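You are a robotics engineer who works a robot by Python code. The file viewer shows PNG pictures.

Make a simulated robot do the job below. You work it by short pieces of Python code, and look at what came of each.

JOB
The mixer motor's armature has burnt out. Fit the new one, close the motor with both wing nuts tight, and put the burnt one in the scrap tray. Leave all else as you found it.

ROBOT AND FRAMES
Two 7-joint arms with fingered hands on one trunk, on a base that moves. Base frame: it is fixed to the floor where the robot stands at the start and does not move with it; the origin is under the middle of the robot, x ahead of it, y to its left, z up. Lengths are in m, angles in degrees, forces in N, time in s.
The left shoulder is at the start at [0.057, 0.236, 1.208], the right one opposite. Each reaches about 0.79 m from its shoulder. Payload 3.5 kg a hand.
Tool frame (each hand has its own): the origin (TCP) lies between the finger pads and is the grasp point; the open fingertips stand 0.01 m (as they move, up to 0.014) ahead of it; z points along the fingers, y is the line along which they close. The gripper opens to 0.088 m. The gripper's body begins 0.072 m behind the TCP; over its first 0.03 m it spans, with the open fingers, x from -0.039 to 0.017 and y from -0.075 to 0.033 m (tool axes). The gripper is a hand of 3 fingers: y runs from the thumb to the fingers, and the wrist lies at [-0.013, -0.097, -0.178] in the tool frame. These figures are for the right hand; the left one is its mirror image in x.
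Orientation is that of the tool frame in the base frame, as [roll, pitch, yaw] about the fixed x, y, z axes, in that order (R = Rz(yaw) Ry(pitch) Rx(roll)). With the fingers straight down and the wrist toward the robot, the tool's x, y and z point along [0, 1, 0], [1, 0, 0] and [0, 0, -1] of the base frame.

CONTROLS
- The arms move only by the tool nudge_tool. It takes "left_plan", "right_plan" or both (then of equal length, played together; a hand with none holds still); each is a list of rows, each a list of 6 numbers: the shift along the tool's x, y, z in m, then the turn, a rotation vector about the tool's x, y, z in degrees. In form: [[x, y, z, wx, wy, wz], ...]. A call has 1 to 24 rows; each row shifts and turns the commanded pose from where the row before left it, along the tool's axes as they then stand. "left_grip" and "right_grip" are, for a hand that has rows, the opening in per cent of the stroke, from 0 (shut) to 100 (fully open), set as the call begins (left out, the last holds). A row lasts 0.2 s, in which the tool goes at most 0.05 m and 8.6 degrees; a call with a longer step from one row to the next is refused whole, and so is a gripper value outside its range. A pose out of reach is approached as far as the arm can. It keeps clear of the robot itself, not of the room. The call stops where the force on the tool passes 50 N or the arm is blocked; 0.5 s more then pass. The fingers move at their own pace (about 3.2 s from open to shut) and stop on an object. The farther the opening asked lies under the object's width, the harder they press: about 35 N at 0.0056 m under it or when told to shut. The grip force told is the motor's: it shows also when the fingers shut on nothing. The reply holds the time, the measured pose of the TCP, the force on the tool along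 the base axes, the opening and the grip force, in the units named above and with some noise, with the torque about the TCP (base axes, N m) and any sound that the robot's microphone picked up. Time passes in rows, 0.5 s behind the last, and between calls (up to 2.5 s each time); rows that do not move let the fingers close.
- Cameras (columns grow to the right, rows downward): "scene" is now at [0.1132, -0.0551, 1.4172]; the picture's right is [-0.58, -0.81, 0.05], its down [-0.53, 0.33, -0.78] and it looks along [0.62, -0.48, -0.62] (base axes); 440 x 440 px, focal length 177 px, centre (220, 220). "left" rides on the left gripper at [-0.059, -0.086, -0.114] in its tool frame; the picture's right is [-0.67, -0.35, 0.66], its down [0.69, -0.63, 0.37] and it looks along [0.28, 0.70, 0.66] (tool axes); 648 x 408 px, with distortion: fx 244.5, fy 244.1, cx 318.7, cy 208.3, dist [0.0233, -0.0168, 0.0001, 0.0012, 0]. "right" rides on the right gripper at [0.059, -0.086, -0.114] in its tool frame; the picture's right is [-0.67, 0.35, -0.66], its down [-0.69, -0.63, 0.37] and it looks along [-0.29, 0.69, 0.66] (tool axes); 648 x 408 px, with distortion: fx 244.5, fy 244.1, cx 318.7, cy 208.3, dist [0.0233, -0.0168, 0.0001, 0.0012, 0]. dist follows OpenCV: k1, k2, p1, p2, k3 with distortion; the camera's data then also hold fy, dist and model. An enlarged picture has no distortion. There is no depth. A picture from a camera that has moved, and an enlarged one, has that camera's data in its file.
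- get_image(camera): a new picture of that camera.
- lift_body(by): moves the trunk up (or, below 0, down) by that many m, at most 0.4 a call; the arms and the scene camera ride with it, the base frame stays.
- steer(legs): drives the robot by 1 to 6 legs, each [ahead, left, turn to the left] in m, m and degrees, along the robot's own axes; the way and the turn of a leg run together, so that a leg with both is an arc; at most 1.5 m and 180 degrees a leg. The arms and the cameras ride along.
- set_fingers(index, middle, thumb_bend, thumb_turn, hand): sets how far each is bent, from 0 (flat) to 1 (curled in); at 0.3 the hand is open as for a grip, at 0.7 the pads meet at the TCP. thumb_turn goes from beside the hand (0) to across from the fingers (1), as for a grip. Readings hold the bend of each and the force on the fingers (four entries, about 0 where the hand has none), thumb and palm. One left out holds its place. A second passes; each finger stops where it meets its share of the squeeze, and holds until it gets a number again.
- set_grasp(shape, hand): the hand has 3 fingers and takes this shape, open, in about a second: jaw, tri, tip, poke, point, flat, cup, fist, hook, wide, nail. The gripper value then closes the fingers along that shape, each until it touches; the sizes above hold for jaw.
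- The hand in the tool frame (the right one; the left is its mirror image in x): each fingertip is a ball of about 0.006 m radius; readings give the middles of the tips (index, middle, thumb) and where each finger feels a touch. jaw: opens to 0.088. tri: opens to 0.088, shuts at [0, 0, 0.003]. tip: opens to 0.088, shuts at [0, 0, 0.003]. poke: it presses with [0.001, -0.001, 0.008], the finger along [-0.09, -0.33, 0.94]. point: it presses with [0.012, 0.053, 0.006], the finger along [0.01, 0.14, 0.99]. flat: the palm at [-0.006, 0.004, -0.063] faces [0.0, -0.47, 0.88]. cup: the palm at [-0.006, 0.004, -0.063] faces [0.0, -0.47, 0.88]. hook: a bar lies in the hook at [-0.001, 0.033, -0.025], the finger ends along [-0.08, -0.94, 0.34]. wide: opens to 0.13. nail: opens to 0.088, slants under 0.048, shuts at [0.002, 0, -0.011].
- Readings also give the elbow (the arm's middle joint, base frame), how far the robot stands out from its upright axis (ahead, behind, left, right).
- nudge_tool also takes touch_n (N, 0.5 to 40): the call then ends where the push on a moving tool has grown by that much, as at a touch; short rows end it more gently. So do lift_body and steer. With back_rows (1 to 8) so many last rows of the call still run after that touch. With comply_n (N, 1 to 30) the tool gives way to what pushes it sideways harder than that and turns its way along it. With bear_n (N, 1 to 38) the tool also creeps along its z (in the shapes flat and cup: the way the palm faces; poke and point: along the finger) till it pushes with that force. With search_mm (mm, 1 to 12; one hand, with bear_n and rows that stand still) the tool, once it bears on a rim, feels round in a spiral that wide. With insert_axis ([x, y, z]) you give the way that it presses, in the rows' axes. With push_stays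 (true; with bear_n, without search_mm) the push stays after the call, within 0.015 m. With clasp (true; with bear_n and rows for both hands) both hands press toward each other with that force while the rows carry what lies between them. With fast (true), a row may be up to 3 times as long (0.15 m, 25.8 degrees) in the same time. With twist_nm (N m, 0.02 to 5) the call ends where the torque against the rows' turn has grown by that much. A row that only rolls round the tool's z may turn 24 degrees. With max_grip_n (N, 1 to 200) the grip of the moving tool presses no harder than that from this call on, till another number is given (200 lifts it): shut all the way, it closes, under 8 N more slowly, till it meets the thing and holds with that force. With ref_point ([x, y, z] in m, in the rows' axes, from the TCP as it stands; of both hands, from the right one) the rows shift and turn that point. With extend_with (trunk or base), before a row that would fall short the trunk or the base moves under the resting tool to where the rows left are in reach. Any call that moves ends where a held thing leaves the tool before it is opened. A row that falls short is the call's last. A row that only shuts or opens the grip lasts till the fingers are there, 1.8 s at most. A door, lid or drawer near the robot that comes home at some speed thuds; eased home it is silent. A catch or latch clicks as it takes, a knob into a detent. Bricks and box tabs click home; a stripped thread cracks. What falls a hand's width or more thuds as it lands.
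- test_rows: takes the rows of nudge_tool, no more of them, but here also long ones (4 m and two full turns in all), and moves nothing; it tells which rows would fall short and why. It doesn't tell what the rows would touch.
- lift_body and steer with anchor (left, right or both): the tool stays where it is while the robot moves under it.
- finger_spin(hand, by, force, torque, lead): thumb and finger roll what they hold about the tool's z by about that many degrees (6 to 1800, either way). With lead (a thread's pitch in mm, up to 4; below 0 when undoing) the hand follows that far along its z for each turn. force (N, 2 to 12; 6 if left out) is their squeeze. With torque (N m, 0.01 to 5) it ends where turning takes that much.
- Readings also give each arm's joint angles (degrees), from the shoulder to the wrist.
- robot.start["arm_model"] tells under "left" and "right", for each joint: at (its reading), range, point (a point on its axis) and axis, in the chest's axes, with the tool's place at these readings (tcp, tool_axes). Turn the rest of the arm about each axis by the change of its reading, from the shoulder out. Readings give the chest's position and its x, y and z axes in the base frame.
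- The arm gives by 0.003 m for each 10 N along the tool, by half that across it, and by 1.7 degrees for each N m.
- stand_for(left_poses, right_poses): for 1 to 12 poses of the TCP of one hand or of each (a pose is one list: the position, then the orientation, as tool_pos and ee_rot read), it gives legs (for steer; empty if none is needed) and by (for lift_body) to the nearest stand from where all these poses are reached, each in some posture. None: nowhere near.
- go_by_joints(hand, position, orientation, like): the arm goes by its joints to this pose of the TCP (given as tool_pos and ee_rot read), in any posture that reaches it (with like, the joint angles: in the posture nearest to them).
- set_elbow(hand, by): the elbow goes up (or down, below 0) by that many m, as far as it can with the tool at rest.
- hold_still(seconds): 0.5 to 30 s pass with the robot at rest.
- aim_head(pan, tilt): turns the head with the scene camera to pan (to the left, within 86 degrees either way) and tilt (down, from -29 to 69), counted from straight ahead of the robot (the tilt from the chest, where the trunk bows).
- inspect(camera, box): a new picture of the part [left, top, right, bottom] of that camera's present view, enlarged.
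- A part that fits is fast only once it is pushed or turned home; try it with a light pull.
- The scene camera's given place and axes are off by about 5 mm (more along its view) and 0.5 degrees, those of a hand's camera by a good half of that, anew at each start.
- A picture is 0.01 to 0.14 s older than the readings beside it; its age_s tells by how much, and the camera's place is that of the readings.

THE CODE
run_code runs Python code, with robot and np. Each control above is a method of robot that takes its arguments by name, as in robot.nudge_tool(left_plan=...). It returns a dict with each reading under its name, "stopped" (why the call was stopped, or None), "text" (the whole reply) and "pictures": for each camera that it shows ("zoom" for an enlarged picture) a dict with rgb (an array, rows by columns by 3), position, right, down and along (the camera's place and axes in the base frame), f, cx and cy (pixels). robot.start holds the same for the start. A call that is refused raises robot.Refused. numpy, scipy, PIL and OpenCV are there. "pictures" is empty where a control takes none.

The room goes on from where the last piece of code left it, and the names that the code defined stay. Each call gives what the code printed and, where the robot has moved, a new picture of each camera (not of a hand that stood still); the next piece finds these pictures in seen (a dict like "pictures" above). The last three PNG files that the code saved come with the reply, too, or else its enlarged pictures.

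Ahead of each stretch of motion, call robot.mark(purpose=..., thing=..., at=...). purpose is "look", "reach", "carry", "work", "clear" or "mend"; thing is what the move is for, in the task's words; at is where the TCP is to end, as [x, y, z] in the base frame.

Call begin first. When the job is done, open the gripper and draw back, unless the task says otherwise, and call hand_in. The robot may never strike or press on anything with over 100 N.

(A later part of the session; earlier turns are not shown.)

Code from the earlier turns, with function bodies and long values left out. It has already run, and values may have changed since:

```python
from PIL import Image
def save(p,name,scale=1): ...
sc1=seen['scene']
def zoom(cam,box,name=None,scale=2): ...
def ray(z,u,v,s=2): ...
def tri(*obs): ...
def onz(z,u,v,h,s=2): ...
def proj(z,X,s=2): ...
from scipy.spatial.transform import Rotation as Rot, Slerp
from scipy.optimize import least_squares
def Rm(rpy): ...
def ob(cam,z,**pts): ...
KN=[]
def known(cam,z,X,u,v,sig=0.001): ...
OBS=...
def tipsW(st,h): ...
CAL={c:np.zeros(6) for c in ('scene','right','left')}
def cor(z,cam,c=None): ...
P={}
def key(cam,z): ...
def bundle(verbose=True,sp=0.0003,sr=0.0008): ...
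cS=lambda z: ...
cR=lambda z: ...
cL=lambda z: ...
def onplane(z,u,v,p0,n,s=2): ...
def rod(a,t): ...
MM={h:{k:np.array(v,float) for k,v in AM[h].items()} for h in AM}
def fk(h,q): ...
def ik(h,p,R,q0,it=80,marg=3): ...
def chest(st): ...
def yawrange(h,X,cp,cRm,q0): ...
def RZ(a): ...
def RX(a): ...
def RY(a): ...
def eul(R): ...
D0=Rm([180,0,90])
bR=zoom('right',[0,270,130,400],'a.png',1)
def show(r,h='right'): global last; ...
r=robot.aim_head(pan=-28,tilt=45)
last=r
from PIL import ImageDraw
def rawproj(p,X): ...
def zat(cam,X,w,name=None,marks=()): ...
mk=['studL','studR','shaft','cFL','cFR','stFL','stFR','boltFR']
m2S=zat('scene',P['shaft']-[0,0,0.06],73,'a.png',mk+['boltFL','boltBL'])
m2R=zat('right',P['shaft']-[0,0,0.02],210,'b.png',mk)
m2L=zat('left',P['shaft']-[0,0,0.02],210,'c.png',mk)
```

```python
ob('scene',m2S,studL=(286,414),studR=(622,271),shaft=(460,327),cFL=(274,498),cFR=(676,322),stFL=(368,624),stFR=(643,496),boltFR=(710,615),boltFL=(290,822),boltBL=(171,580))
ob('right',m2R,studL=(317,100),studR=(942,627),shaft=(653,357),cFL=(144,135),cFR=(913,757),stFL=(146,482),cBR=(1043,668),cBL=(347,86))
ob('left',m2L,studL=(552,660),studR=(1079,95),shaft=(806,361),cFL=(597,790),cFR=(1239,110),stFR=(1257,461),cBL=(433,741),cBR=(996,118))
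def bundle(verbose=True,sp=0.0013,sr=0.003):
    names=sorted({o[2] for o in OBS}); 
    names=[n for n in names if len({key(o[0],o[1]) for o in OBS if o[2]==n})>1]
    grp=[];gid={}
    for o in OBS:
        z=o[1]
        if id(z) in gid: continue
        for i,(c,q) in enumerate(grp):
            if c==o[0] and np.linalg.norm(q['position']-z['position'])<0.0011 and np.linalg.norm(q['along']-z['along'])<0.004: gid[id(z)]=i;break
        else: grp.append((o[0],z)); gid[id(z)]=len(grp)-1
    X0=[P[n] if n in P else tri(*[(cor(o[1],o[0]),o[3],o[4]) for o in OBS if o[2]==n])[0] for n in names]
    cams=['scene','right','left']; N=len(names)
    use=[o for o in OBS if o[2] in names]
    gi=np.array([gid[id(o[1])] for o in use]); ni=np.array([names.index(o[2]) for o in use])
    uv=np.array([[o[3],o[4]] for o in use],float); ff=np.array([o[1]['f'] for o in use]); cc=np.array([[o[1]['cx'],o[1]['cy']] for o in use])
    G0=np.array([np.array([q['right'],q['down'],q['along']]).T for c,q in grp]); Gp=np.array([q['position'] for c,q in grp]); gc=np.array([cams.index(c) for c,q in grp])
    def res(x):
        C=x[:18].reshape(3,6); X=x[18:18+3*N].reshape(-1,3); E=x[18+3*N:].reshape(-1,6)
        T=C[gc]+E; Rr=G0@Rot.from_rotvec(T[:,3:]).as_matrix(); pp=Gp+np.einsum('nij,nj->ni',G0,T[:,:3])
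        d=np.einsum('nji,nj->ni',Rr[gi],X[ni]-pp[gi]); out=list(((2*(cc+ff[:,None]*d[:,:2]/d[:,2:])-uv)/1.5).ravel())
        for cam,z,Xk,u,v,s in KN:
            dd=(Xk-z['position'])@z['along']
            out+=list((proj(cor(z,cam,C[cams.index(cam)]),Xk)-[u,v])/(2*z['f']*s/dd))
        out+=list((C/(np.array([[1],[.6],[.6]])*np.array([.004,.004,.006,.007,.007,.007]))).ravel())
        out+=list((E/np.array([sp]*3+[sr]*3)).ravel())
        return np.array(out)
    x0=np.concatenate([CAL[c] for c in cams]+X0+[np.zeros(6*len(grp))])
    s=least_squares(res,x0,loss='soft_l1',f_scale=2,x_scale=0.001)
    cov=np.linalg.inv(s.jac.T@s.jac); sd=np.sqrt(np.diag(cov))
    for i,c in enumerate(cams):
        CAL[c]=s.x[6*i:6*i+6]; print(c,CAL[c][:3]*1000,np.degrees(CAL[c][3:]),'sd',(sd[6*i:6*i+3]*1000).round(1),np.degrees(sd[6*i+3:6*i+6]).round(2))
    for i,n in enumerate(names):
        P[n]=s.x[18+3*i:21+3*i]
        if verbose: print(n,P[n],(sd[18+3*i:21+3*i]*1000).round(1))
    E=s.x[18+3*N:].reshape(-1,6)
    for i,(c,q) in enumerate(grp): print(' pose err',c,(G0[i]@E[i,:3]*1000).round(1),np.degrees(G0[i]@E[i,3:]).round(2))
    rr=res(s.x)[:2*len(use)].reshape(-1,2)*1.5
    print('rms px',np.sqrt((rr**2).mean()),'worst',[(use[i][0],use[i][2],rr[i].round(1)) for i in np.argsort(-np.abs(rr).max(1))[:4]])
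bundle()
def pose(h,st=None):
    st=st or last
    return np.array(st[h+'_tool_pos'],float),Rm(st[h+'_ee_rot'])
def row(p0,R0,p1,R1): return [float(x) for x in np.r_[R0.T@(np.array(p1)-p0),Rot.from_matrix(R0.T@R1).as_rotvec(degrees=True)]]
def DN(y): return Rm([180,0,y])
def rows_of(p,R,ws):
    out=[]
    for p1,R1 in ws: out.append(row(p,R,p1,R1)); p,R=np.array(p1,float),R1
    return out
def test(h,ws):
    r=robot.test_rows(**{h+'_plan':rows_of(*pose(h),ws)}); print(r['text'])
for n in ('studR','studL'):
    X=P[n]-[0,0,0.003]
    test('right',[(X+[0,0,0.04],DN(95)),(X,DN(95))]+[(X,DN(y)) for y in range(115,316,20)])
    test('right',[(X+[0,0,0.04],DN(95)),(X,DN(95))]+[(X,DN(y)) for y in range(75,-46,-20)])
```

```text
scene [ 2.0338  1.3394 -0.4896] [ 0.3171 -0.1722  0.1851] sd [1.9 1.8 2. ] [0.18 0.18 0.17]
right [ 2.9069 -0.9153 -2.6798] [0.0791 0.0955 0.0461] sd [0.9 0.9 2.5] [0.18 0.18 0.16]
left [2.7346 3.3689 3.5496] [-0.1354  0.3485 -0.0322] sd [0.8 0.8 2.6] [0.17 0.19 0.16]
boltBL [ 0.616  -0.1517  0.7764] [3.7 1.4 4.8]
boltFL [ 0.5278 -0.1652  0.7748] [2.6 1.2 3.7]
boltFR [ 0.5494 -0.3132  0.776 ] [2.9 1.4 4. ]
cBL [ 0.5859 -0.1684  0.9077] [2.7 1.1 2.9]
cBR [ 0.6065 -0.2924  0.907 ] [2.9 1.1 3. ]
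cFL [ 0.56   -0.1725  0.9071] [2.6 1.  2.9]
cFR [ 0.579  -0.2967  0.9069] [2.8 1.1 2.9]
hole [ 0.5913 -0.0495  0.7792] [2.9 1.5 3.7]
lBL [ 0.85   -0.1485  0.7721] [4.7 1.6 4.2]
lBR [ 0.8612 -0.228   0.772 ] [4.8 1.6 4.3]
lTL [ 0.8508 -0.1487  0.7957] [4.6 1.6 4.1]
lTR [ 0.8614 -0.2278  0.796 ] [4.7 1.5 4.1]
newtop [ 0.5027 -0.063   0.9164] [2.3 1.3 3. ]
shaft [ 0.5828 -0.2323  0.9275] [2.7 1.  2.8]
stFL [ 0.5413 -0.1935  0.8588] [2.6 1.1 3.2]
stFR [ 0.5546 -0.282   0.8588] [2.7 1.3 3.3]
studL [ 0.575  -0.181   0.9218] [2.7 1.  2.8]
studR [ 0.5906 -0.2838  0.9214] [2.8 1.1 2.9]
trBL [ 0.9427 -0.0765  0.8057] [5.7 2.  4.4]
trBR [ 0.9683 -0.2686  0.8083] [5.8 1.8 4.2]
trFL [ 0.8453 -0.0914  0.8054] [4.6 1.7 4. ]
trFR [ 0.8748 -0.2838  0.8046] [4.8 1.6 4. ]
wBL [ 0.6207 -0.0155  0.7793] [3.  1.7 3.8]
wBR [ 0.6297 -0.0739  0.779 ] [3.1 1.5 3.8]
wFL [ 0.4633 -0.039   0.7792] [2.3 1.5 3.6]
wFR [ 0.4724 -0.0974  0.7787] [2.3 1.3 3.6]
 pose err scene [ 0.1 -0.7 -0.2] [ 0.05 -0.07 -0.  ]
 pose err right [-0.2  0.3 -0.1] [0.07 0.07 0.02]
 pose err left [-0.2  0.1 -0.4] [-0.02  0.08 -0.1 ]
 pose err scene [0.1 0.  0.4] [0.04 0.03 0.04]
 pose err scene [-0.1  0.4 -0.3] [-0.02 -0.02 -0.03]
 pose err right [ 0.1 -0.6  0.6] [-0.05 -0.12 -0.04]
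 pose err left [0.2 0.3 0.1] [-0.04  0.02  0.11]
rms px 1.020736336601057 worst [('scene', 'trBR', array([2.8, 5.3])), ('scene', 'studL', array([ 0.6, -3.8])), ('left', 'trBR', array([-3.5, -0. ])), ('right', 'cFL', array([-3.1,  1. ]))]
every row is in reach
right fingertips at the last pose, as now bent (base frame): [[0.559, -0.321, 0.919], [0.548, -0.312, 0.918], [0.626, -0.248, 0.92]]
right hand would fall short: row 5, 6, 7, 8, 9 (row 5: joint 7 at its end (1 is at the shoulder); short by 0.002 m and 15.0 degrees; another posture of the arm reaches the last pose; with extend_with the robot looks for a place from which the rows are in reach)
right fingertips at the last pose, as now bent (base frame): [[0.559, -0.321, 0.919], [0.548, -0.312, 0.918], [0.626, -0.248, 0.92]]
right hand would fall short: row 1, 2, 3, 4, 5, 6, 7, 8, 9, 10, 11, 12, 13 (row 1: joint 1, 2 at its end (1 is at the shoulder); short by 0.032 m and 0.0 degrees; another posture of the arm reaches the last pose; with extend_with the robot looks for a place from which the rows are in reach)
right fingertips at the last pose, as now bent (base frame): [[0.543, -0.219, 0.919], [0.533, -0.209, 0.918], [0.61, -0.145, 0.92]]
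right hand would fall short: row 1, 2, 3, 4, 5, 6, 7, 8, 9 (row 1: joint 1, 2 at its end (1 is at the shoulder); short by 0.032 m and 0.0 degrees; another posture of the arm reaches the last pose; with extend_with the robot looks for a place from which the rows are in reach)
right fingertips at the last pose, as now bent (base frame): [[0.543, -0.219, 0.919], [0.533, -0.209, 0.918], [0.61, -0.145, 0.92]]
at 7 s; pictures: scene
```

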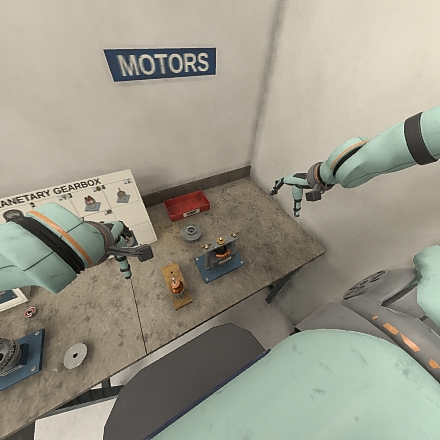

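```python
cp,cRm=chest(last)
def ikw(h,X,R,q0,**k): return ik(h,cRm.T@(np.array(X)-cp),cRm.T@R,q0,**k)
def fkw(h,q):
    p,R,pts,axs=fk(h,q); return cp+cRm@p,cRm@R,cp+pts@cRm.T
X=P['studR']+[0,0,0.07]
rng=np.random.default_rng(0); sols=[]
for i in range(60):
    q0=rng.uniform(MM['right']['range'][:,0],MM['right']['range'][:,1])
    q,ok=ikw('right',X,DN(95),q0,it=150)
    if ok: sols.append(q)
sols.sort(key=lambda q:q[1])
for q in sols: print(q.round(),fkw('right',q)[2][3].round(2))
```

```text
[ 32. -20.  29. 141.  92. 158.  80.] [ 0.36 -0.18  0.95]
[  32.  -20.   29.  141.   50. -158.   38.] [ 0.36 -0.18  0.95]
[ 31. -19.  28. 141.  92. 160.  79.] [ 0.36 -0.19  0.94]
[ 31. -19.  28. 141.  92. 160.  79.] [ 0.36 -0.19  0.94]
[  31.  -19.   28.  141.   52. -159.   40.] [ 0.36 -0.19  0.94]
[  31.  -19.   28.  141.   52. -160.   40.] [ 0.36 -0.19  0.94]
[  19.   26.    4.  140.   87. -154.   89.] [ 0.36 -0.42  0.94]
[  19.   26.    4.  140.   87. -154.   89.] [ 0.36 -0.42  0.94]
[  19.   35.    0.  140.   86. -144.   90.] [ 0.36 -0.46  0.96]
[ 19.  37.  -1. 140. 155. 141. 161.] [ 0.37 -0.47  0.97]
[  20.   52.   -8.  140.   83. -126.   93.] [ 0.37 -0.52  1.02]
[  20.   53.   -8.  140.   83. -125.   93.] [ 0.37 -0.52  1.03]
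[  21.   57.  -11.  140.   82. -121.   94.] [ 0.37 -0.53  1.04]
[  22.   63.  -14.  140.   81. -114.   96.] [ 0.38 -0.55  1.07]
[ 32.  78. -29. 141.  77. -97. 100.] [ 0.39 -0.57  1.15]
[ -61.  131.   52.  135. -148.   60. -100.] [ 0.4  -0.53  1.33]
[-49. 135.  38. 136.  61. -54. 116.] [ 0.4  -0.51  1.35]
[ -42.  140.   30.  136. -148.   49.  -85.] [ 0.4  -0.49  1.37]
[ -42.  140.   30.  136. -148.   49.  -85.] [ 0.4  -0.49  1.37]
[-38. 143.  25. 136.  55. -46. 124.] [ 0.4  -0.47  1.38]
[ -38.  144.   25.  136. -149.   45.  -79.] [ 0.4  -0.47  1.39]
at 7 s; pictures: none, as the robot has not moved
```

```python
qn=np.array([22,63,-14,140,81,-114,96.])
for n in ('studR','studL'):
    q=qn.copy()
    for y in range(75,300,10):
        q,ok=ikw('right',P[n],DN(y),q)
        if y%20==15: print(n,y,ok,q.round(),fkw('right',q)[2][3].round(2))
q0=np.array(last['right_joint angles'])
for X in (P['studR']+[0,0,0.09],P['studL']+[0,0,0.09]):
    q1,ok=ikw('right',X,DN(95),qn); print(q1.round(),ok)
    for s in np.linspace(0,1,7):
        p,R,pts=fkw('right',q0+(q1-q0)*s); print(p,np.round(eul(R)),pts[3].round(2))
```

```text
studR 75 True [  21.   55.  -28.  136.   66. -125.  120.] [ 0.37 -0.52  1.03]
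studR 95 True [ 17.  63. -25. 137.  61. -98.  90.] [ 0.36 -0.55  1.06]
studR 115 True [ 14.  70. -22. 133.  66. -77.  61.] [ 0.34 -0.57  1.09]
studR 135 True [ 15.  75. -23. 128.  79. -62.  29.] [ 0.35 -0.58  1.11]
studR 155 True [ 19.  76. -25. 121. 100. -61.  -3.] [ 0.36 -0.58  1.12]
studR 175 True [ 25.  73. -27. 113. 118. -72. -26.] [ 0.38 -0.57  1.11]
studR 195 True [ 31.  69. -31. 106. 131. -88. -41.] [ 0.4  -0.55  1.11]
studR 215 True [  39.   65.  -36.  100.  141. -104.  -51.] [ 0.43 -0.53  1.1 ]
studR 235 True [  47.   63.  -44.   95.  149. -117.  -59.] [ 0.45 -0.51  1.11]
studR 255 True [  56.   61.  -55.   93.  154. -127.  -69.] [ 0.48 -0.49  1.13]
studR 275 True [  65.   60.  -67.   93.  157. -132.  -81.] [ 0.5  -0.47  1.15]
studR 295 True [  72.   59.  -78.   96.  154. -133.  -95.] [ 0.51 -0.46  1.18]
studL 75 True [  38.   41.  -47.  133.   81. -152.  151.] [ 0.44 -0.44  1.01]
studL 95 True [  36.   50.  -46.  136.   64. -120.  114.] [ 0.43 -0.48  1.03]
studL 115 True [ 35.  57. -44. 136.  61. -95.  85.] [ 0.42 -0.51  1.06]
studL 135 True [ 35.  63. -43. 132.  67. -75.  55.] [ 0.42 -0.53  1.08]
studL 155 True [ 38.  66. -45. 127.  83. -64.  24.] [ 0.42 -0.53  1.1 ]
studL 175 True [ 42.  66. -47. 120. 103. -64.  -7.] [ 0.44 -0.53  1.11]
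studL 195 True [ 46.  63. -48. 112. 120. -75. -28.] [ 0.45 -0.51  1.11]
studL 215 True [ 51.  58. -51. 104. 132. -90. -43.] [ 0.47 -0.49  1.11]
studL 235 True [  57.   53.  -55.   98.  142. -105.  -53.] [ 0.5  -0.46  1.11]
studL 255 True [  63.   50.  -61.   93.  150. -117.  -63.] [ 0.51 -0.43  1.12]
studL 275 True [  70.   47.  -70.   91.  155. -125.  -73.] [ 0.53 -0.41  1.14]
studL 295 True [  77.   44.  -79.   91.  156. -130.  -86.] [ 0.54 -0.38  1.16]
[  26.   67.  -14.  141.   86. -115.   98.] True
[ 0.5616 -0.4158  1.054 ] [-180.   -0.   98.] [ 0.28 -0.48  1.44]
[ 0.567  -0.4008  1.028 ] [-179.   -1.   97.] [ 0.29 -0.53  1.4 ]
[ 0.572  -0.38    1.0095] [-177.   -1.   95.] [ 0.3  -0.57  1.34]
[ 0.5764 -0.3559  0.999 ] [-177.   -1.   95.] [ 0.32 -0.59  1.28]
[ 0.5808 -0.3307  0.9963] [-177.   -1.   94.] [ 0.34 -0.59  1.21]
[ 0.5854 -0.3063  1.0008] [-178.   -0.   95.] [ 0.37 -0.58  1.15]
[ 0.5908 -0.2838  1.0114] [-180.   -0.   95.] [ 0.39 -0.55  1.09]
[  49.   52.  -39.  141.   93. -138.  129.] True
[ 0.5616 -0.4158  1.054 ] [-180.   -0.   98.] [ 0.28 -0.48  1.44]
[ 0.5649 -0.4081  1.0218] [-177.   -3.   90.] [ 0.28 -0.54  1.38]
[ 0.5662 -0.3824  0.9933] [-174.   -5.   84.] [ 0.31 -0.58  1.32]
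[ 0.5667 -0.343   0.9747] [-171.   -5.   82.] [ 0.34 -0.59  1.25]
[ 0.568  -0.2948  0.9702] [-170.   -4.   84.] [ 0.39 -0.58  1.18]
[ 0.5713 -0.2409  0.982 ] [-173.   -2.   88.] [ 0.43 -0.53  1.12]
[ 0.5751 -0.1811  1.0118] [-180.   -0.   95.] [ 0.48 -0.47  1.09]
at 7 s; pictures: none, as the robot has not moved
```

```python
s0=cS(robot.start['pictures']['scene'])
for uv in [(531,666),(541,678),(549,675),(592,716)]: print(uv,onz(s0,*uv,0))
print(onz(cR(bR),611,326,0,1),onz(cR(bR),581,384,0,1))
s1=cS(seen['scene']); print(onz(s1,296,328,0,1))
dz=zoom('scene',[240,130,440,330],'a.png')
```

```text
(531, 666) [ 0.2839 -0.668   0.    ]
(541, 678) [ 0.2372 -0.669   0.    ]
(549, 675) [ 0.2271 -0.6998  0.    ]
(592, 716) [ 0.0648 -0.725   0.    ]
[ 0.2892 -0.6658  0.    ] [ 0.2312 -0.6755  0.    ]
[ 0.3058 -0.7272  0.    ]
at 7 s; pictures: a.png
```

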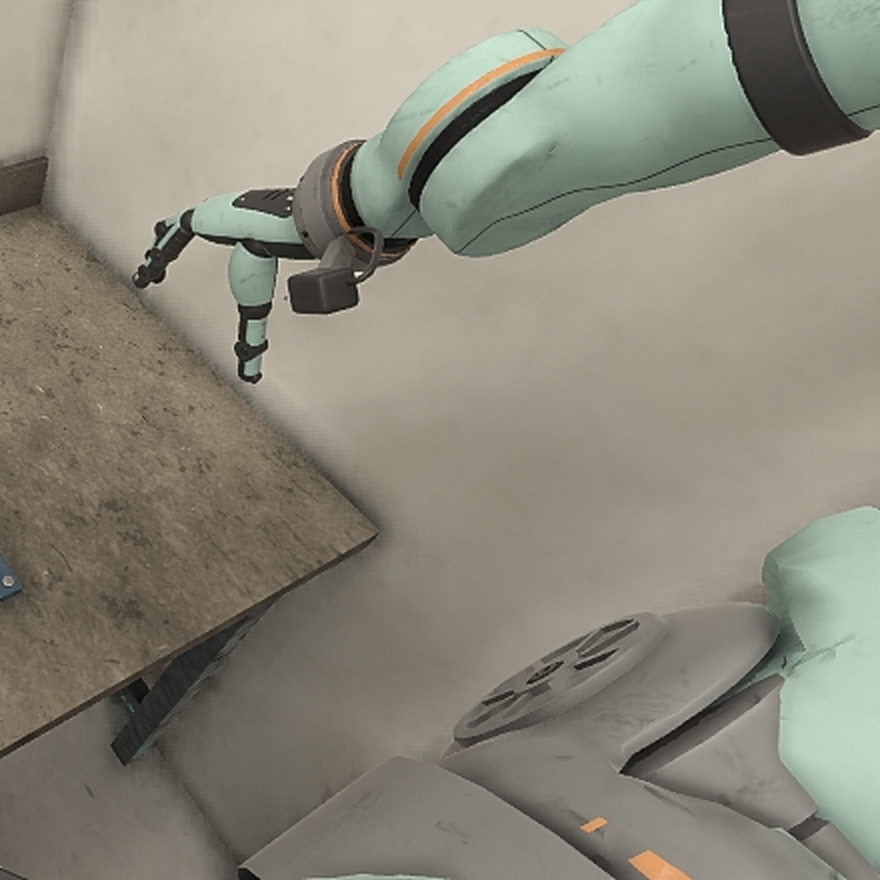

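```python
cp0,cRm=chest(last)
ql=np.array(last['left_joint angles'])
for d in (0,0.04,0.06):
    cp=cp0+RZ(8.8)@[0,d,0]
    for z in (0.905,0.96):
      for y in (98.7,60):
        q,ok=ikw('left',[0.583,-0.232,z],DN(y),ql,it=150); print(d,z,y,ok,q.round(),fkw('left',q)[2][3].round(2))
cp=cp0
for d in (0,0.04,0.06):
    X=np.array([0.583,-0.232,0.905])-RZ(8.8)@[0,d,0]
    test('left',[(X+[0,0,0.08],DN(98.7)),(X,DN(98.7))])
```

```text
0 0.905 98.7 True [  78.  -12.  -74.   70.   66. -114.  132.] [0.44 0.05 1.1 ]
0 0.905 60 True [ 68.  -3. -68.  82.  54. -89.  81.] [0.44 0.11 1.06]
0 0.96 98.7 True [  84.  -10.  -70.   75.   75. -122.  136.] [0.45 0.05 1.13]
0 0.96 60 True [ 72.  -3. -61.  86.  61. -99.  82.] [0.45 0.1  1.08]
0.04 0.905 98.7 True [  87.  -20.  -78.   55.   70. -103.  128.] [0.42 0.04 1.13]
0.04 0.905 60 True [ 73. -10. -68.  70.  54. -84.  79.] [0.43 0.11 1.08]
0.04 0.96 98.7 True [  88.  -18.  -68.   60.   72. -114.  129.] [0.43 0.05 1.14]
0.04 0.96 60 True [ 76.  -9. -62.  75.  60. -94.  80.] [0.44 0.1  1.1 ]
0.06 0.905 98.7 False [102. -20. -95.  52.  87. -87. 130.] [0.42 0.05 1.18]
0.06 0.905 60 True [ 75. -14. -68.  63.  54. -81.  77.] [0.43 0.1  1.09]
0.06 0.96 98.7 False [110. -20. -90.  51.  94. -92. 128.] [0.42 0.04 1.21]
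0.06 0.96 60 True [ 79. -13. -62.  68.  60. -90.  79.] [0.44 0.1  1.11]
every row is in reach
left fingertips at the last pose, as now bent (base frame): [[0.632, -0.229, 0.905], [0.631, -0.215, 0.904], [0.533, -0.239, 0.906]]
left hand would fall short: row 1, 2 (row 1: the arm would meet the robot's body; short by 0.025 m and 1.0 degrees; no clear posture reaches the last pose from here; it does with the base -0.071 m ahead and -0.071 to the left; it does with the tool turned by [-9.0, -12.0, 0.0] degrees about the base axes; with extend_with the robot looks for a place from which the rows are in reach)
left fingertips at the last pose, as now bent (base frame): [[0.638, -0.269, 0.905], [0.637, -0.255, 0.904], [0.539, -0.279, 0.906]]
left hand would fall short: row 1, 2 (row 1: the arm would meet the robot's body; short by 0.045 m and 1.0 degrees; no clear posture reaches the last pose from here; it does with the base -0.071 m ahead and -0.071 to the left; it does with the tool turned by [-30.0, -5.0, 0.0] degrees about the base axes; with extend_with the robot looks for a place from which the rows are in reach)
left fingertips at the last pose, as now bent (base frame): [[0.641, -0.288, 0.905], [0.64, -0.274, 0.904], [0.542, -0.298, 0.906]]
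at 7 s; pictures: scene
```

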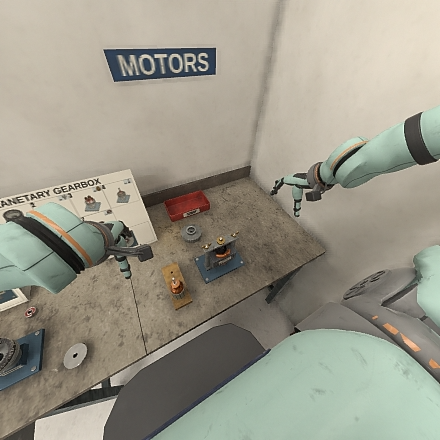

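```python
sc3=robot.get_image(camera='scene')['pictures']['scene']
im=Image.new('RGB',(1320,960)); 
im.paste(Image.fromarray(sc3['rgb'][300:440,80:300]).resize((880,560),Image.LANCZOS),(0,0))
im.paste(Image.fromarray(sc1['rgb'][380:440,120:340]).resize((880,240),Image.LANCZOS),(0,600)); im.crop((0,0,880,840)).save('a.png')
sh=RZ(8.8)@[0,0.05,0]
for yw,ph,ln in [(8.7,0,45),(8.7,-20,45),(-5,-20,45),(-10,-30,35)]:
    R=RZ(yw)@RY(ph)@RX(ln)@D0
    X=np.array([0.908,-0.18,0.79])+RZ(yw)@[0,-0.037,0]-sh
    print((yw,ph,ln),robot.stand_for(right_poses=[list(X)+eul(R)])['text'].replace('\n',' '))
```

```text
(8.7, 0, 45) legs: [[0.075, 0.0, 0.0]] by: -0.2
(8.7, -20, 45) legs: [[0.075, 0.0, 0.0]] by: -0.2
(-5, -20, 45) legs: [] by: -0.2
(-10, -30, 35) legs: [] by: -0.2
at 7 s; pictures: scene, a.png
```

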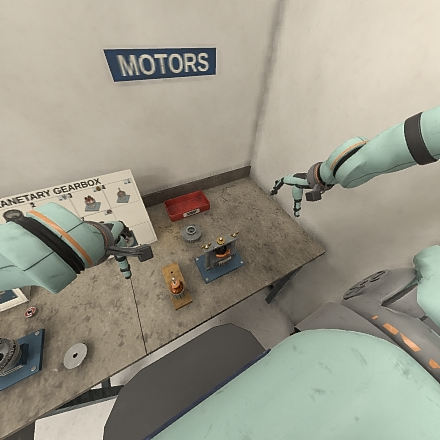

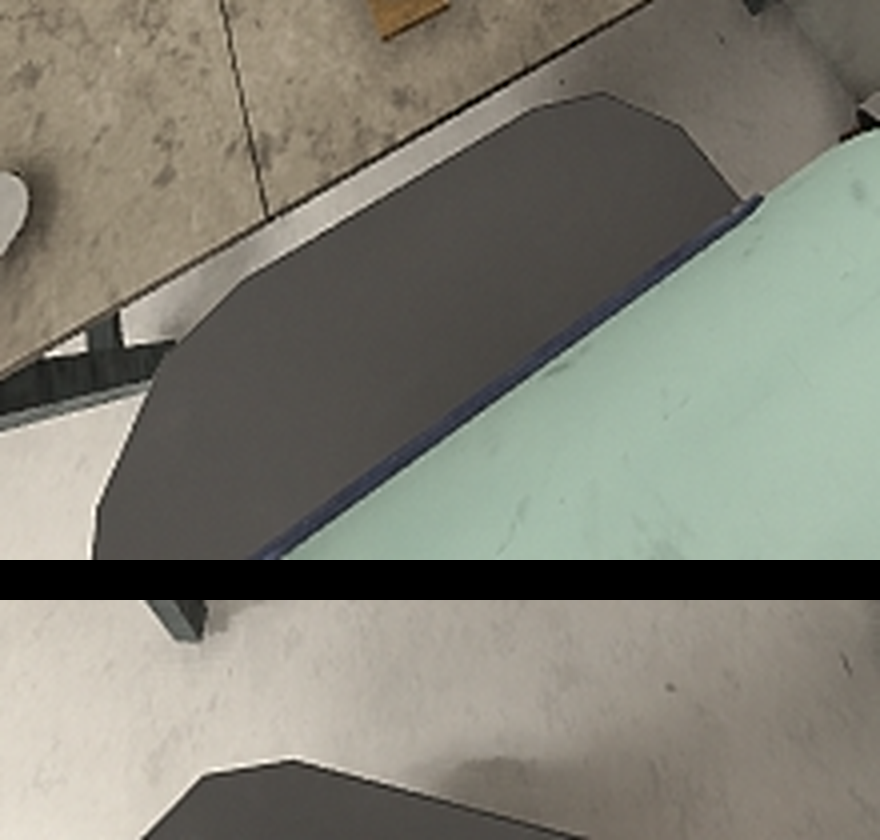

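```python
def inchest(z,st):
    c,R=chest(st); o=dict(z); o['position']=R.T@(z['position']-c)
    for k in ('right','down','along'): o[k]=R.T@z[k]
    return o
A=inchest(cS(sc3),last); B=inchest(cS(sc1),robot.start); C=inchest(s0,robot.start)
print(A['position'],B['position'],C['position'])
print(tri((A,80+243/4,300+280/4,1),(B,120+293/4,380+160/4,1)))
print(tri((A,80+164/4,300+352/4,1),(B,120+204/4,380+174/4,1)))
print(tri((A,80+603/4,300+92/4,1),(C,437,759,2)))
```

```text
[ 0.0916 -0.0399  0.2111] [0.1119 0.0143 0.2347] [ 0.0925 -0.054   0.2277]
(array([ 0.2023,  0.0824, -0.2487]), [0.1, 0.1])
(array([ 0.1921,  0.1209, -0.2493]), [1.2, 1.2])
(array([ 0.1927, -0.1201, -0.2588]), [0.4, 0.4])
at 7 s; pictures: none, as the robot has not moved
```

```python
X=P['studR']+[0,0,0.075]
robot.mark(purpose='reach',thing='right wing nut',at=[float(v) for v in P['studR']])
r=robot.steer(legs=[[0,0.05,0]],anchor='left'); show(r,'both'); print(r['robot x, y, heading'])
cp,cRm=chest(r)
q1,ok=ikw('right',X,DN(95),np.array([20,55,-12,140,80,-120,95.]),marg=1); print(q1,ok)
q0=np.array(last['right_joint angles'])
tr=[fkw('right',q0+(q1-q0)*s) for s in np.linspace(0,1,11)]
zmin=min(t[0][2] for t in tr); ymin=min(t[2][3][1] for t in tr); print(zmin,ymin)
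if ok and zmin>0.965 and ymin>-0.56 and r['stopped'] is None:
    r=robot.go_by_joints(hand='right',position=[float(v) for v in X],orientation=[180,0,95],like=[float(v) for v in q1]); show(r)
```

```text
t 8.9 stopped: None
  left {'tool_pos': [0.5201, 0.0091, 1.0639], 'ee_rot': [179.9, 0.1, 90.2], 'force': [-0.4, -0.3, -0.1], 'torque': [-0.02, -0.05, 0.03], 'opening': 0.0874, 'grip_force': 0.0, 'shape': 'jaw', 'bend': [0.3, 0.3, 0.3, 0.97], 'finger forces': [0.1, 0.1, 0.0, 0.0, 0.0, 0.0], 'fingertips': [[-0.0053, 0.0495, 0.0023], [0.0089, 0.0504, 0.003], [0.0004, -0.05, 0.0005]], 'joint angles': [85.3, 29.7, -61.3, 128.1, 107.2, -139.1, 149.5], 'elbow': [0.4692, 0.2976, 1.187]}
  right {'tool_pos': [0.5567, -0.3665, 1.053], 'ee_rot': [-179.9, 0.0, 98.5], 'force': [0.8, -0.6, 1.0], 'torque': [-0.04, 0.04, 0.02], 'opening': 0.0878, 'grip_force': 0.2, 'shape': 'jaw', 'bend': [0.3, 0.3, 0.3, 0.97], 'finger forces': [0.0, 0.1, 0.0, 0.0, 0.1, 0.1], 'fingertips': [[0.0044, 0.0499, 0.0025], [-0.0093, 0.0501, 0.0034], [-0.0002, -0.05, 0.0008]], 'joint angles': [11.2, 147.4, -35.4, 137.6, 65.9, -7.3, 73.9], 'elbow': [0.2699, -0.4341, 1.4419]}
[0.1539, -0.0259, 8.5]
[  11.639    61.9361    0.9684  137.2071   82.5373 -109.8316   81.1242] True
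0.9964029048391357 -0.5467060144723748
t 12.2 stopped: None
  right {'tool_pos': [0.591, -0.2856, 0.9962], 'ee_rot': [179.9, -0.3, 95.1], 'force': [0.0, -0.1, 0.3], 'torque': [0.0, 0.0, 0.0], 'opening': 0.0878, 'grip_force': 0.1, 'shape': 'jaw', 'bend': [0.3, 0.3, 0.3, 0.97], 'finger forces': [0.1, 0.1, 0.0, 0.0, 0.0, 0.0], 'fingertips': [[0.0044, 0.0499, 0.0025], [-0.0093, 0.0501, 0.0034], [-0.0002, -0.05, 0.0008]], 'joint angles': [11.7, 60.8, 1.8, 138.1, 83.4, -112.1, 82.0], 'elbow': [0.3308, -0.511, 1.0536]}
at 12 s; pictures: scene, right
```

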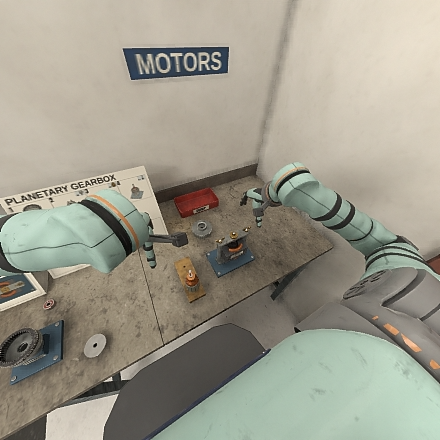

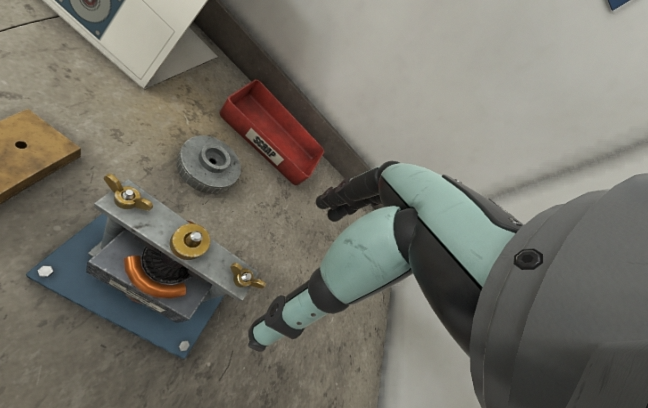

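```python
mk=['studL','studR','shaft','cFL','cFR','cBL','cBR','stFL','stFR','boltFR','boltFL']
m3S=zat('scene',P['studR']+[0,0.02,0.0],73,'a.png',mk+list(tipsW(last,'right')))
m3R=zat('right',P['shaft']-[0,0,0.02],280,'b.png',mk)
m3L=zat('left',P['shaft']-[0,0,0.0],210,'c.png',mk[:7])
```

```text
a.png studL 186 560
a.png studR 505 426
a.png shaft 352 478
a.png cFL 173 643
a.png cFR 554 476
a.png cBL 128 569
a.png cBR 501 408
a.png stFL 258 768
a.png stFR 519 647
a.png boltFR 572 769
a.png boltFL 170 966
a.png [ 0.6403 -0.2768  0.9938] 445 133
a.png [ 0.6417 -0.2904  0.9928] 487 122
a.png [ 0.5412 -0.2902  0.9953] 659 385
b.png studL 386 180
b.png studR 928 562
b.png shaft 694 378
b.png cFL 227 231
b.png cFR 902 672
b.png cBL 374 121
b.png cBR 973 542
b.png stFL 199 493
b.png stFR 658 757
b.png boltFR 633 879
b.png boltFL -7 537
c.png studL 537 719
c.png studR 1051 163
c.png shaft 785 425
c.png cFL 581 844
c.png cFR 1210 178
c.png cBL 422 799
c.png cBR 971 186
at 12 s; pictures: a.png, b.png, c.png
```

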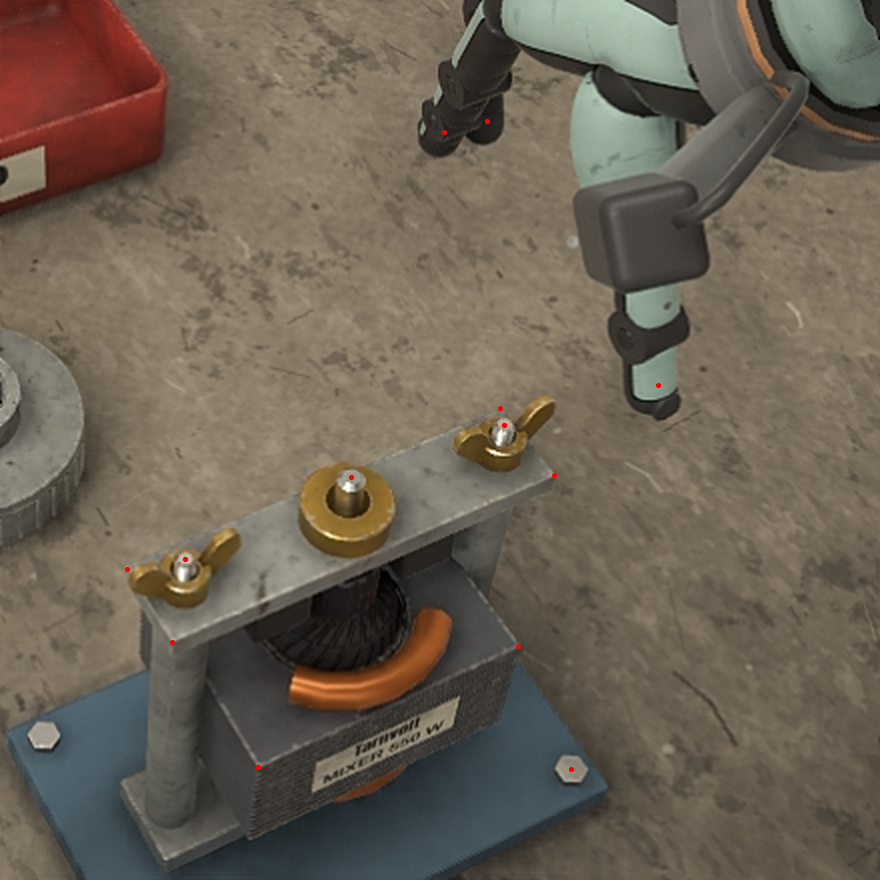

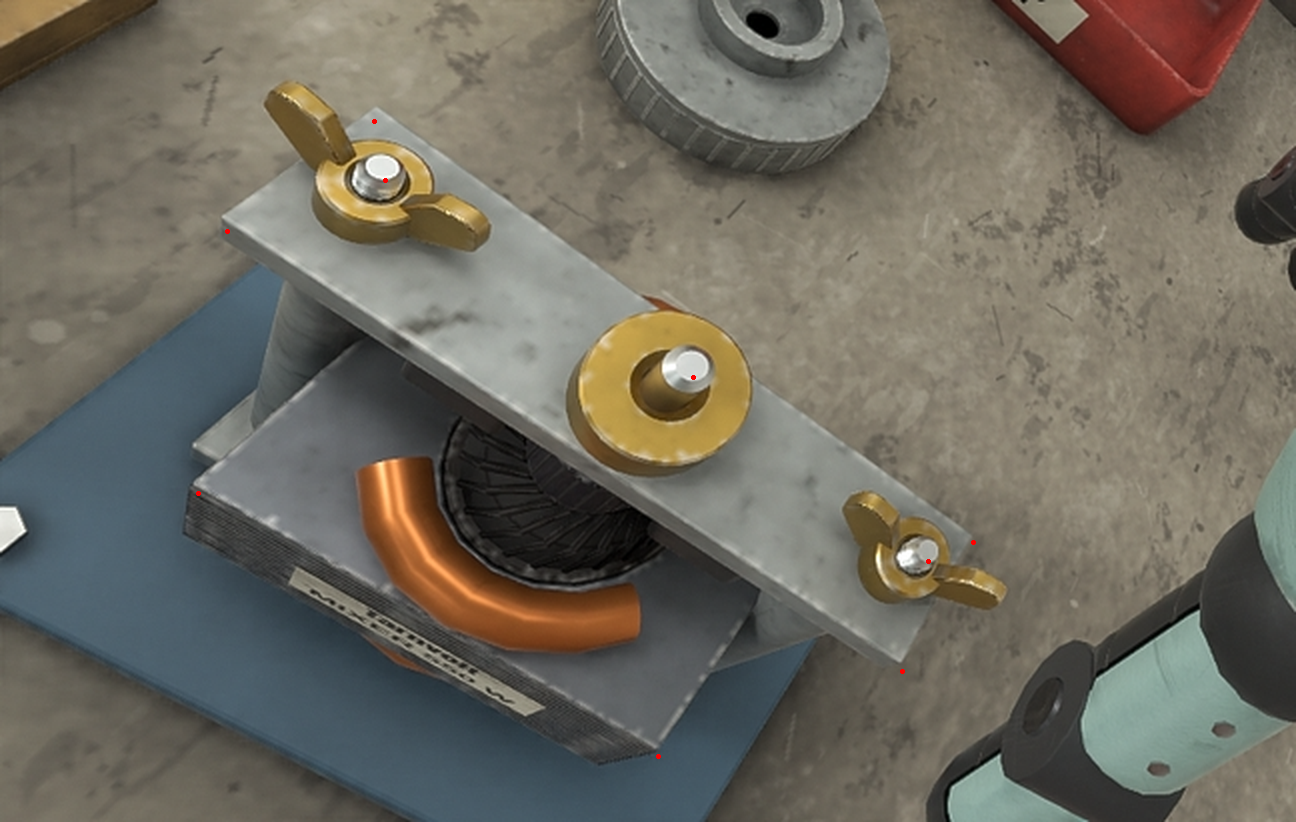

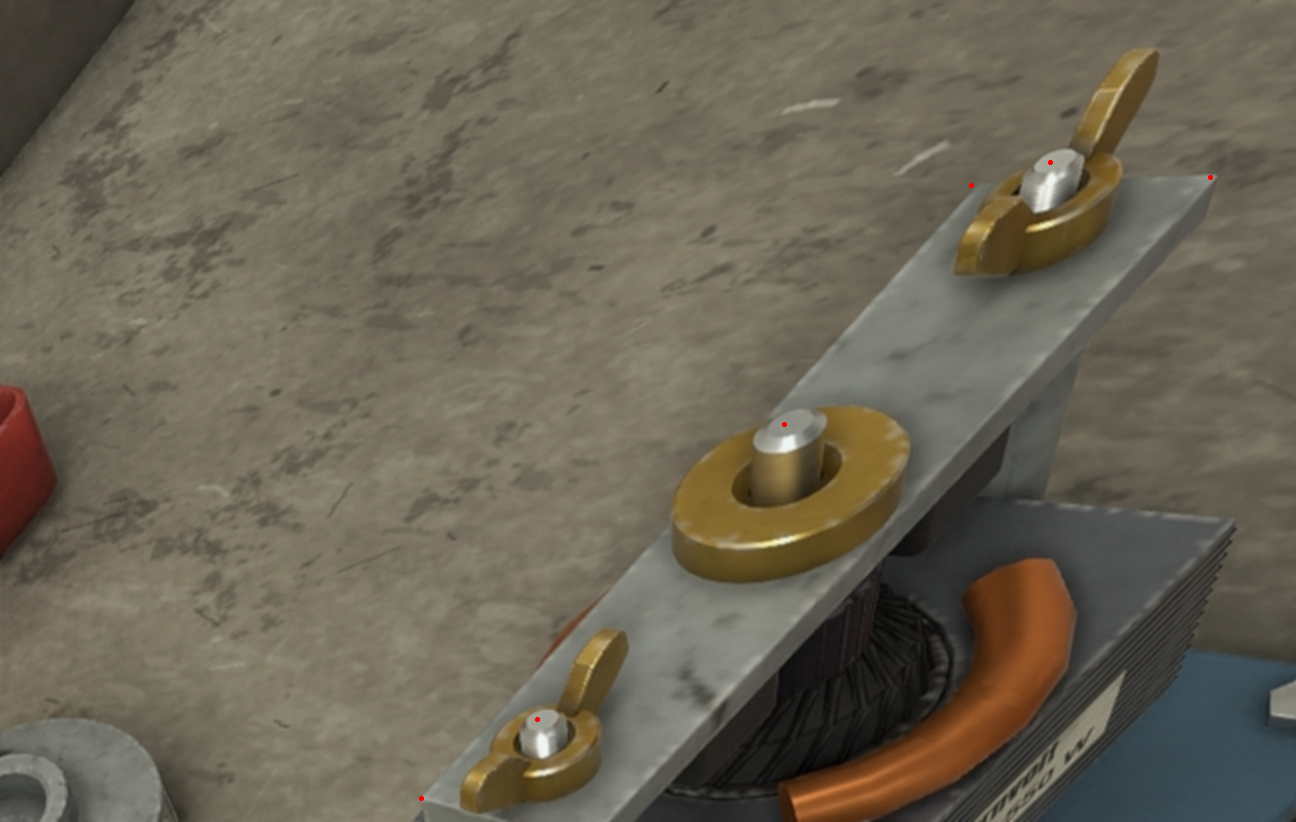

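```python
ob('scene',m3S,studL=(185,558),studR=(505,425),shaft=(351,478),cFL=(173,643),cFR=(554,476),cBL=(127,569),stFL=(257,768),stFR=(520,647),boltFR=(571,769),boltBL=(43,735))
ob('right',m3R,studL=(382,167),studR=(925,550),shaft=(692,366),cFL=(220,218),cFR=(901,661),cBL=(374,107),cBR=(973,531),stFL=(193,485),stFR=(656,749))
ob('left',m3L,studL=(543,718),studR=(1060,161),shaft=(794,422),cFR=(1217,176),stFR=(1235,521),cBL=(425,797),cBR=(977,184))
known('scene',m3S,tipsW(last,'right')[1],486,124,0.0015); known('scene',m3S,tipsW(last,'right')[0],441,136,0.0015)
bundle(verbose=False)
for n in mk: print(n,P[n])
g=robot.get_image(camera='right'); print(g.keys())
g2=robot.test_rows(right_plan=[[0,0,0,0,0,0]]); print(g2.keys())
def camT(z): return np.array(z['position']),np.array([z['right'],z['down'],z['along']]).T
pc,Rc=camT(robot.start['pictures']['right']); pt,Rt=pose('right',robot.start)
MOUNT=(Rt.T@(pc-pt),Rt.T@Rc); print(MOUNT)
def tcp_of(z):
    pc,Rc=camT(z); R=Rot.from_matrix(Rc@MOUNT[1].T).as_matrix(); return pc-R@MOUNT[0],R
for z in (m3R,g['pictures']['right'],seen['right']):
    p,R=tcp_of(z); print(p,np.round(eul(R),2))
```

```text
scene [ 2.4091  1.3172 -0.612 ] [ 0.3621 -0.1868  0.1752] sd [1.7 1.7 1.9] [0.17 0.16 0.16]
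right [ 2.8683 -0.6414 -2.4885] [0.1128 0.1399 0.0669] sd [0.8 0.8 2.2] [0.17 0.17 0.15]
left [2.616  3.2478 3.671 ] [-0.1591  0.3484 -0.0262] sd [0.8 0.8 2.1] [0.17 0.18 0.15]
 pose err scene [-0.1 -0.5 -0.2] [ 0.06 -0.05  0.01]
 pose err right [0.  0.4 0.1] [0.08 0.1  0.06]
 pose err left [-0.3  0.1 -0.3] [-0.01  0.03 -0.08]
 pose err scene [0.1 0.1 0.4] [0.07 0.03 0.06]
 pose err scene [-0.1  0.6 -0.3] [ 0.01 -0.01 -0.01]
 pose err right [ 0.3 -0.4  1.1] [-0.05 -0.1  -0.03]
 pose err left [0.5 0.5 0.3] [-0.03  0.05  0.1 ]
 pose err scene [ 0.1  0.1 -0.3] [0.02 0.   0.03]
 pose err right [-0.7 -1.1 -0.8] [-0.03 -0.06 -0.08]
rms px 1.0466133727096996 worst [('scene', 'trBR', array([2.8, 5.2])), ('scene', 'studL', array([ 0.6, -3.9])), ('left', 'trBR', array([-3.6, -0.1])), ('right', 'cFL', array([-3.5,  0.9]))]
studL [ 0.5754 -0.1809  0.9219]
studR [ 0.5909 -0.2836  0.9215]
shaft [ 0.5832 -0.2322  0.9277]
cFL [ 0.5603 -0.1723  0.9072]
cFR [ 0.5795 -0.2966  0.9069]
cBL [ 0.5865 -0.1682  0.9079]
cBR [ 0.6071 -0.2923  0.907 ]
stFL [ 0.5416 -0.1934  0.8589]
stFR [ 0.5551 -0.282   0.8586]
boltFR [ 0.55   -0.3131  0.7758]
boltFL [ 0.5282 -0.165   0.7748]
dict_keys(['stopped', 'text', 'taken', 'pictures'])
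dict_keys(['stopped', 'text', 'every row is in reach', 'right fingertips at the last pose, as now bent (base frame)', 'pictures'])
(array([ 0.0583, -0.0862, -0.1145]), array([[-0.6699, -0.6856, -0.285 ],
       [ 0.3482, -0.6291,  0.695 ],
       [-0.6557,  0.3664,  0.6602]]))
[ 0.5921 -0.2826  0.9958] [-179.99   -0.14   95.04]
[ 0.5921 -0.2826  0.9958] [-179.99   -0.14   95.04]
[ 0.5921 -0.2826  0.9958] [-179.99   -0.14   95.04]
at 12 s; pictures: scene
```

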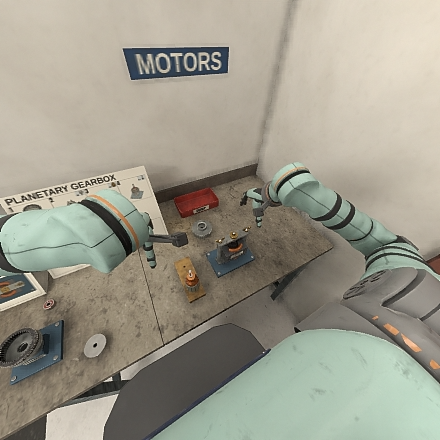

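```python
KN[:]=KN[:4]
CMD={'right':(X.copy(),DN(95)),'left':pose('left')}
def seg(p0,R0,p1,R1,n=None,v=0.03,w=8.0,ease=True):
    p0=np.array(p0,float);p1=np.array(p1,float)
    rv=Rot.from_matrix(R0.T@R1).as_rotvec(); ang=np.degrees(np.linalg.norm(rv)); d=np.linalg.norm(p1-p0)
    k=1.3 if ease else 1
    if n is None: n=max(1,int(np.ceil(k*max(d/v,ang/w))))
    s=np.arange(1,n+1)/n
    if ease: s=0.45*s+0.55*(3*s**2-2*s**3)
    return [(p0+(p1-p0)*t,R0@Rot.from_rotvec(rv*t).as_matrix()) for t in s]
def go(ws,h='right',grip=None,quiet=False,**kw):
    global last
    a={h+'_plan':rows_of(*CMD[h],ws)}
    if grip is not None: a[h+'_grip']=grip
    r=robot.nudge_tool(**a,**kw); last=r
    CMD[h]=(np.array(ws[-1][0],float),ws[-1][1])
    p,R=pose(h,r)
    if not quiet: show(r,h)
    print('   meas-cmd mm',((p-CMD[h][0])*1000).round(1),'deg',Rot.from_matrix(R@CMD[h][1].T).as_rotvec(degrees=True).round(1))
    if r['stopped'] or any(k in kw for k in ('comply_n','bear_n')): CMD[h]=(p,R)
    return r
def to(p1,R1=None,h='right',**k): return seg(*CMD[h],p1,CMD[h][1] if R1 is None else R1,**k)
def hold(n,ws=None,h='right'): return [ws[-1] if ws else CMD[h]]*n
def mark(purpose,thing,at): robot.mark(purpose=purpose,thing=thing,at=[round(float(v),4) for v in at])
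def pnp(z,cam='right',**pts):
    def res(e):
        zz=cor(z,cam,CAL[cam]+e)
        return np.r_[np.concatenate([(proj(zz,P[k])-v)/1.5 for k,v in pts.items()]),e/np.array([.003]*3+[.003]*3)]
    s=least_squares(res,np.zeros(6),x_scale=0.001); zz=cor(z,cam,CAL[cam]+s.x); z0=cor(z,cam)
    p,R=tcp_of(z); pc0,Rc0=camT(z0); pc1,Rc1=camT(zz); dR=Rc1@np.linalg.inv(Rc0)
    pt=pc1+dR@(p-pc0)
    print('pnp rms',np.sqrt((s.fun[:-6]**2).mean()).round(2)*1.5,'tcp read',p,'tcp in model',pt,'diff mm',((pt-p)*1000).round(1),'rot',Rot.from_matrix(dR).as_rotvec(degrees=True).round(2))
    return zz,pt,dR@R
T=P['studR']+[0.0003,0.0018,0.002]
mark('reach','right wing nut',T)
r=go(to(T,DN(95),n=10),grip=34)
```

```text
t 14.7 stopped: None
  right {'tool_pos': [0.59, -0.2826, 0.9233], 'ee_rot': [179.9, -0.3, 95.1], 'force': [0.6, -0.3, -0.4], 'torque': [0.0, -0.01, 0.02], 'opening': 0.0294, 'grip_force': 0.0, 'shape': 'jaw', 'bend': [0.56, 0.56, 0.57, 1.0], 'finger forces': [0.0, 0.1, 0.0, 0.1, 0.0, 0.0], 'fingertips': [[0.0057, 0.0209, 0.0029], [-0.0087, 0.0208, 0.0041], [-0.0002, -0.0222, 0.0019]], 'joint angles': [4.1, 51.2, -3.0, 134.4, 65.2, -102.1, 70.8], 'elbow': [0.293, -0.4885, 1.0041]}
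   ["right joints allow a turn about the tool's z of: [40.0, -300.0]"]
   meas-cmd mm [-1.2 -0.8 -0.2] deg [ 0.3 -0.1  0.1]
at 15 s; pictures: scene, right
```

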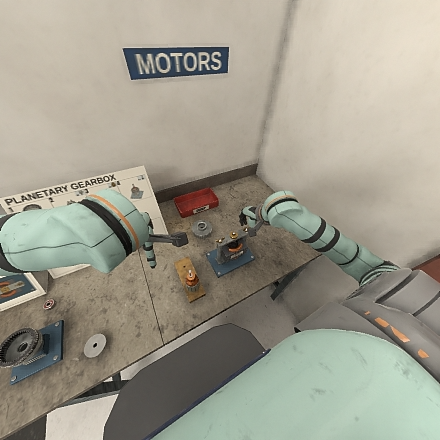

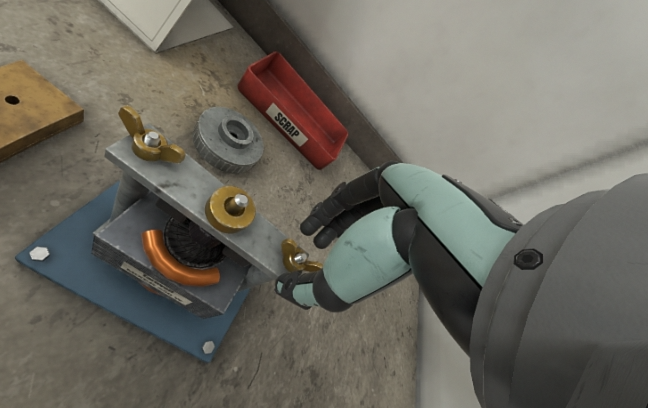

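```python
def tipsnow(z=None):
    z=z or robot.get_image(camera='right')['pictures']['right']; p,R=tcp_of(z); return p+np.array(last['right_fingertips'])@R.T
tp=list(tipsnow())
m4S=zat('scene',P['studR'],50,'a.png',['studR','shaft','cFR']+tp)
m4R=zat('right',P['studR']+[0,0.012,0],200,'b.png',['studR','shaft','cFR','cBR','stFR','boltFR']+tp)
m4L=zat('left',P['studR'],130,'c.png',['studR','shaft','cFR']+tp)
```

```text
a.png studR 453 445
a.png shaft 230 522
a.png cFR 525 518
a.png [ 0.6116 -0.2743  0.9191] 365 387
a.png [ 0.6127 -0.2886  0.9178] 427 370
a.png [ 0.5692 -0.2839  0.9201] 502 535
b.png studR 734 503
b.png shaft 340 128
b.png cFR 677 708
b.png cBR 768 485
b.png stFR 213 870
b.png boltFR 114 1092
b.png [ 0.6116 -0.2743  0.9191] 748 311
b.png [ 0.6127 -0.2886  0.9178] 831 402
b.png [ 0.5692 -0.2839  0.9201] 616 684
c.png studR 925 246
c.png shaft 526 638
c.png cFR 1163 268
c.png [ 0.6116 -0.2743  0.9191] 612 326
c.png [ 0.6127 -0.2886  0.9178] 726 219
c.png [ 0.5692 -0.2839  0.9201] 1201 274
at 15 s; pictures: a.png, b.png, c.png
```

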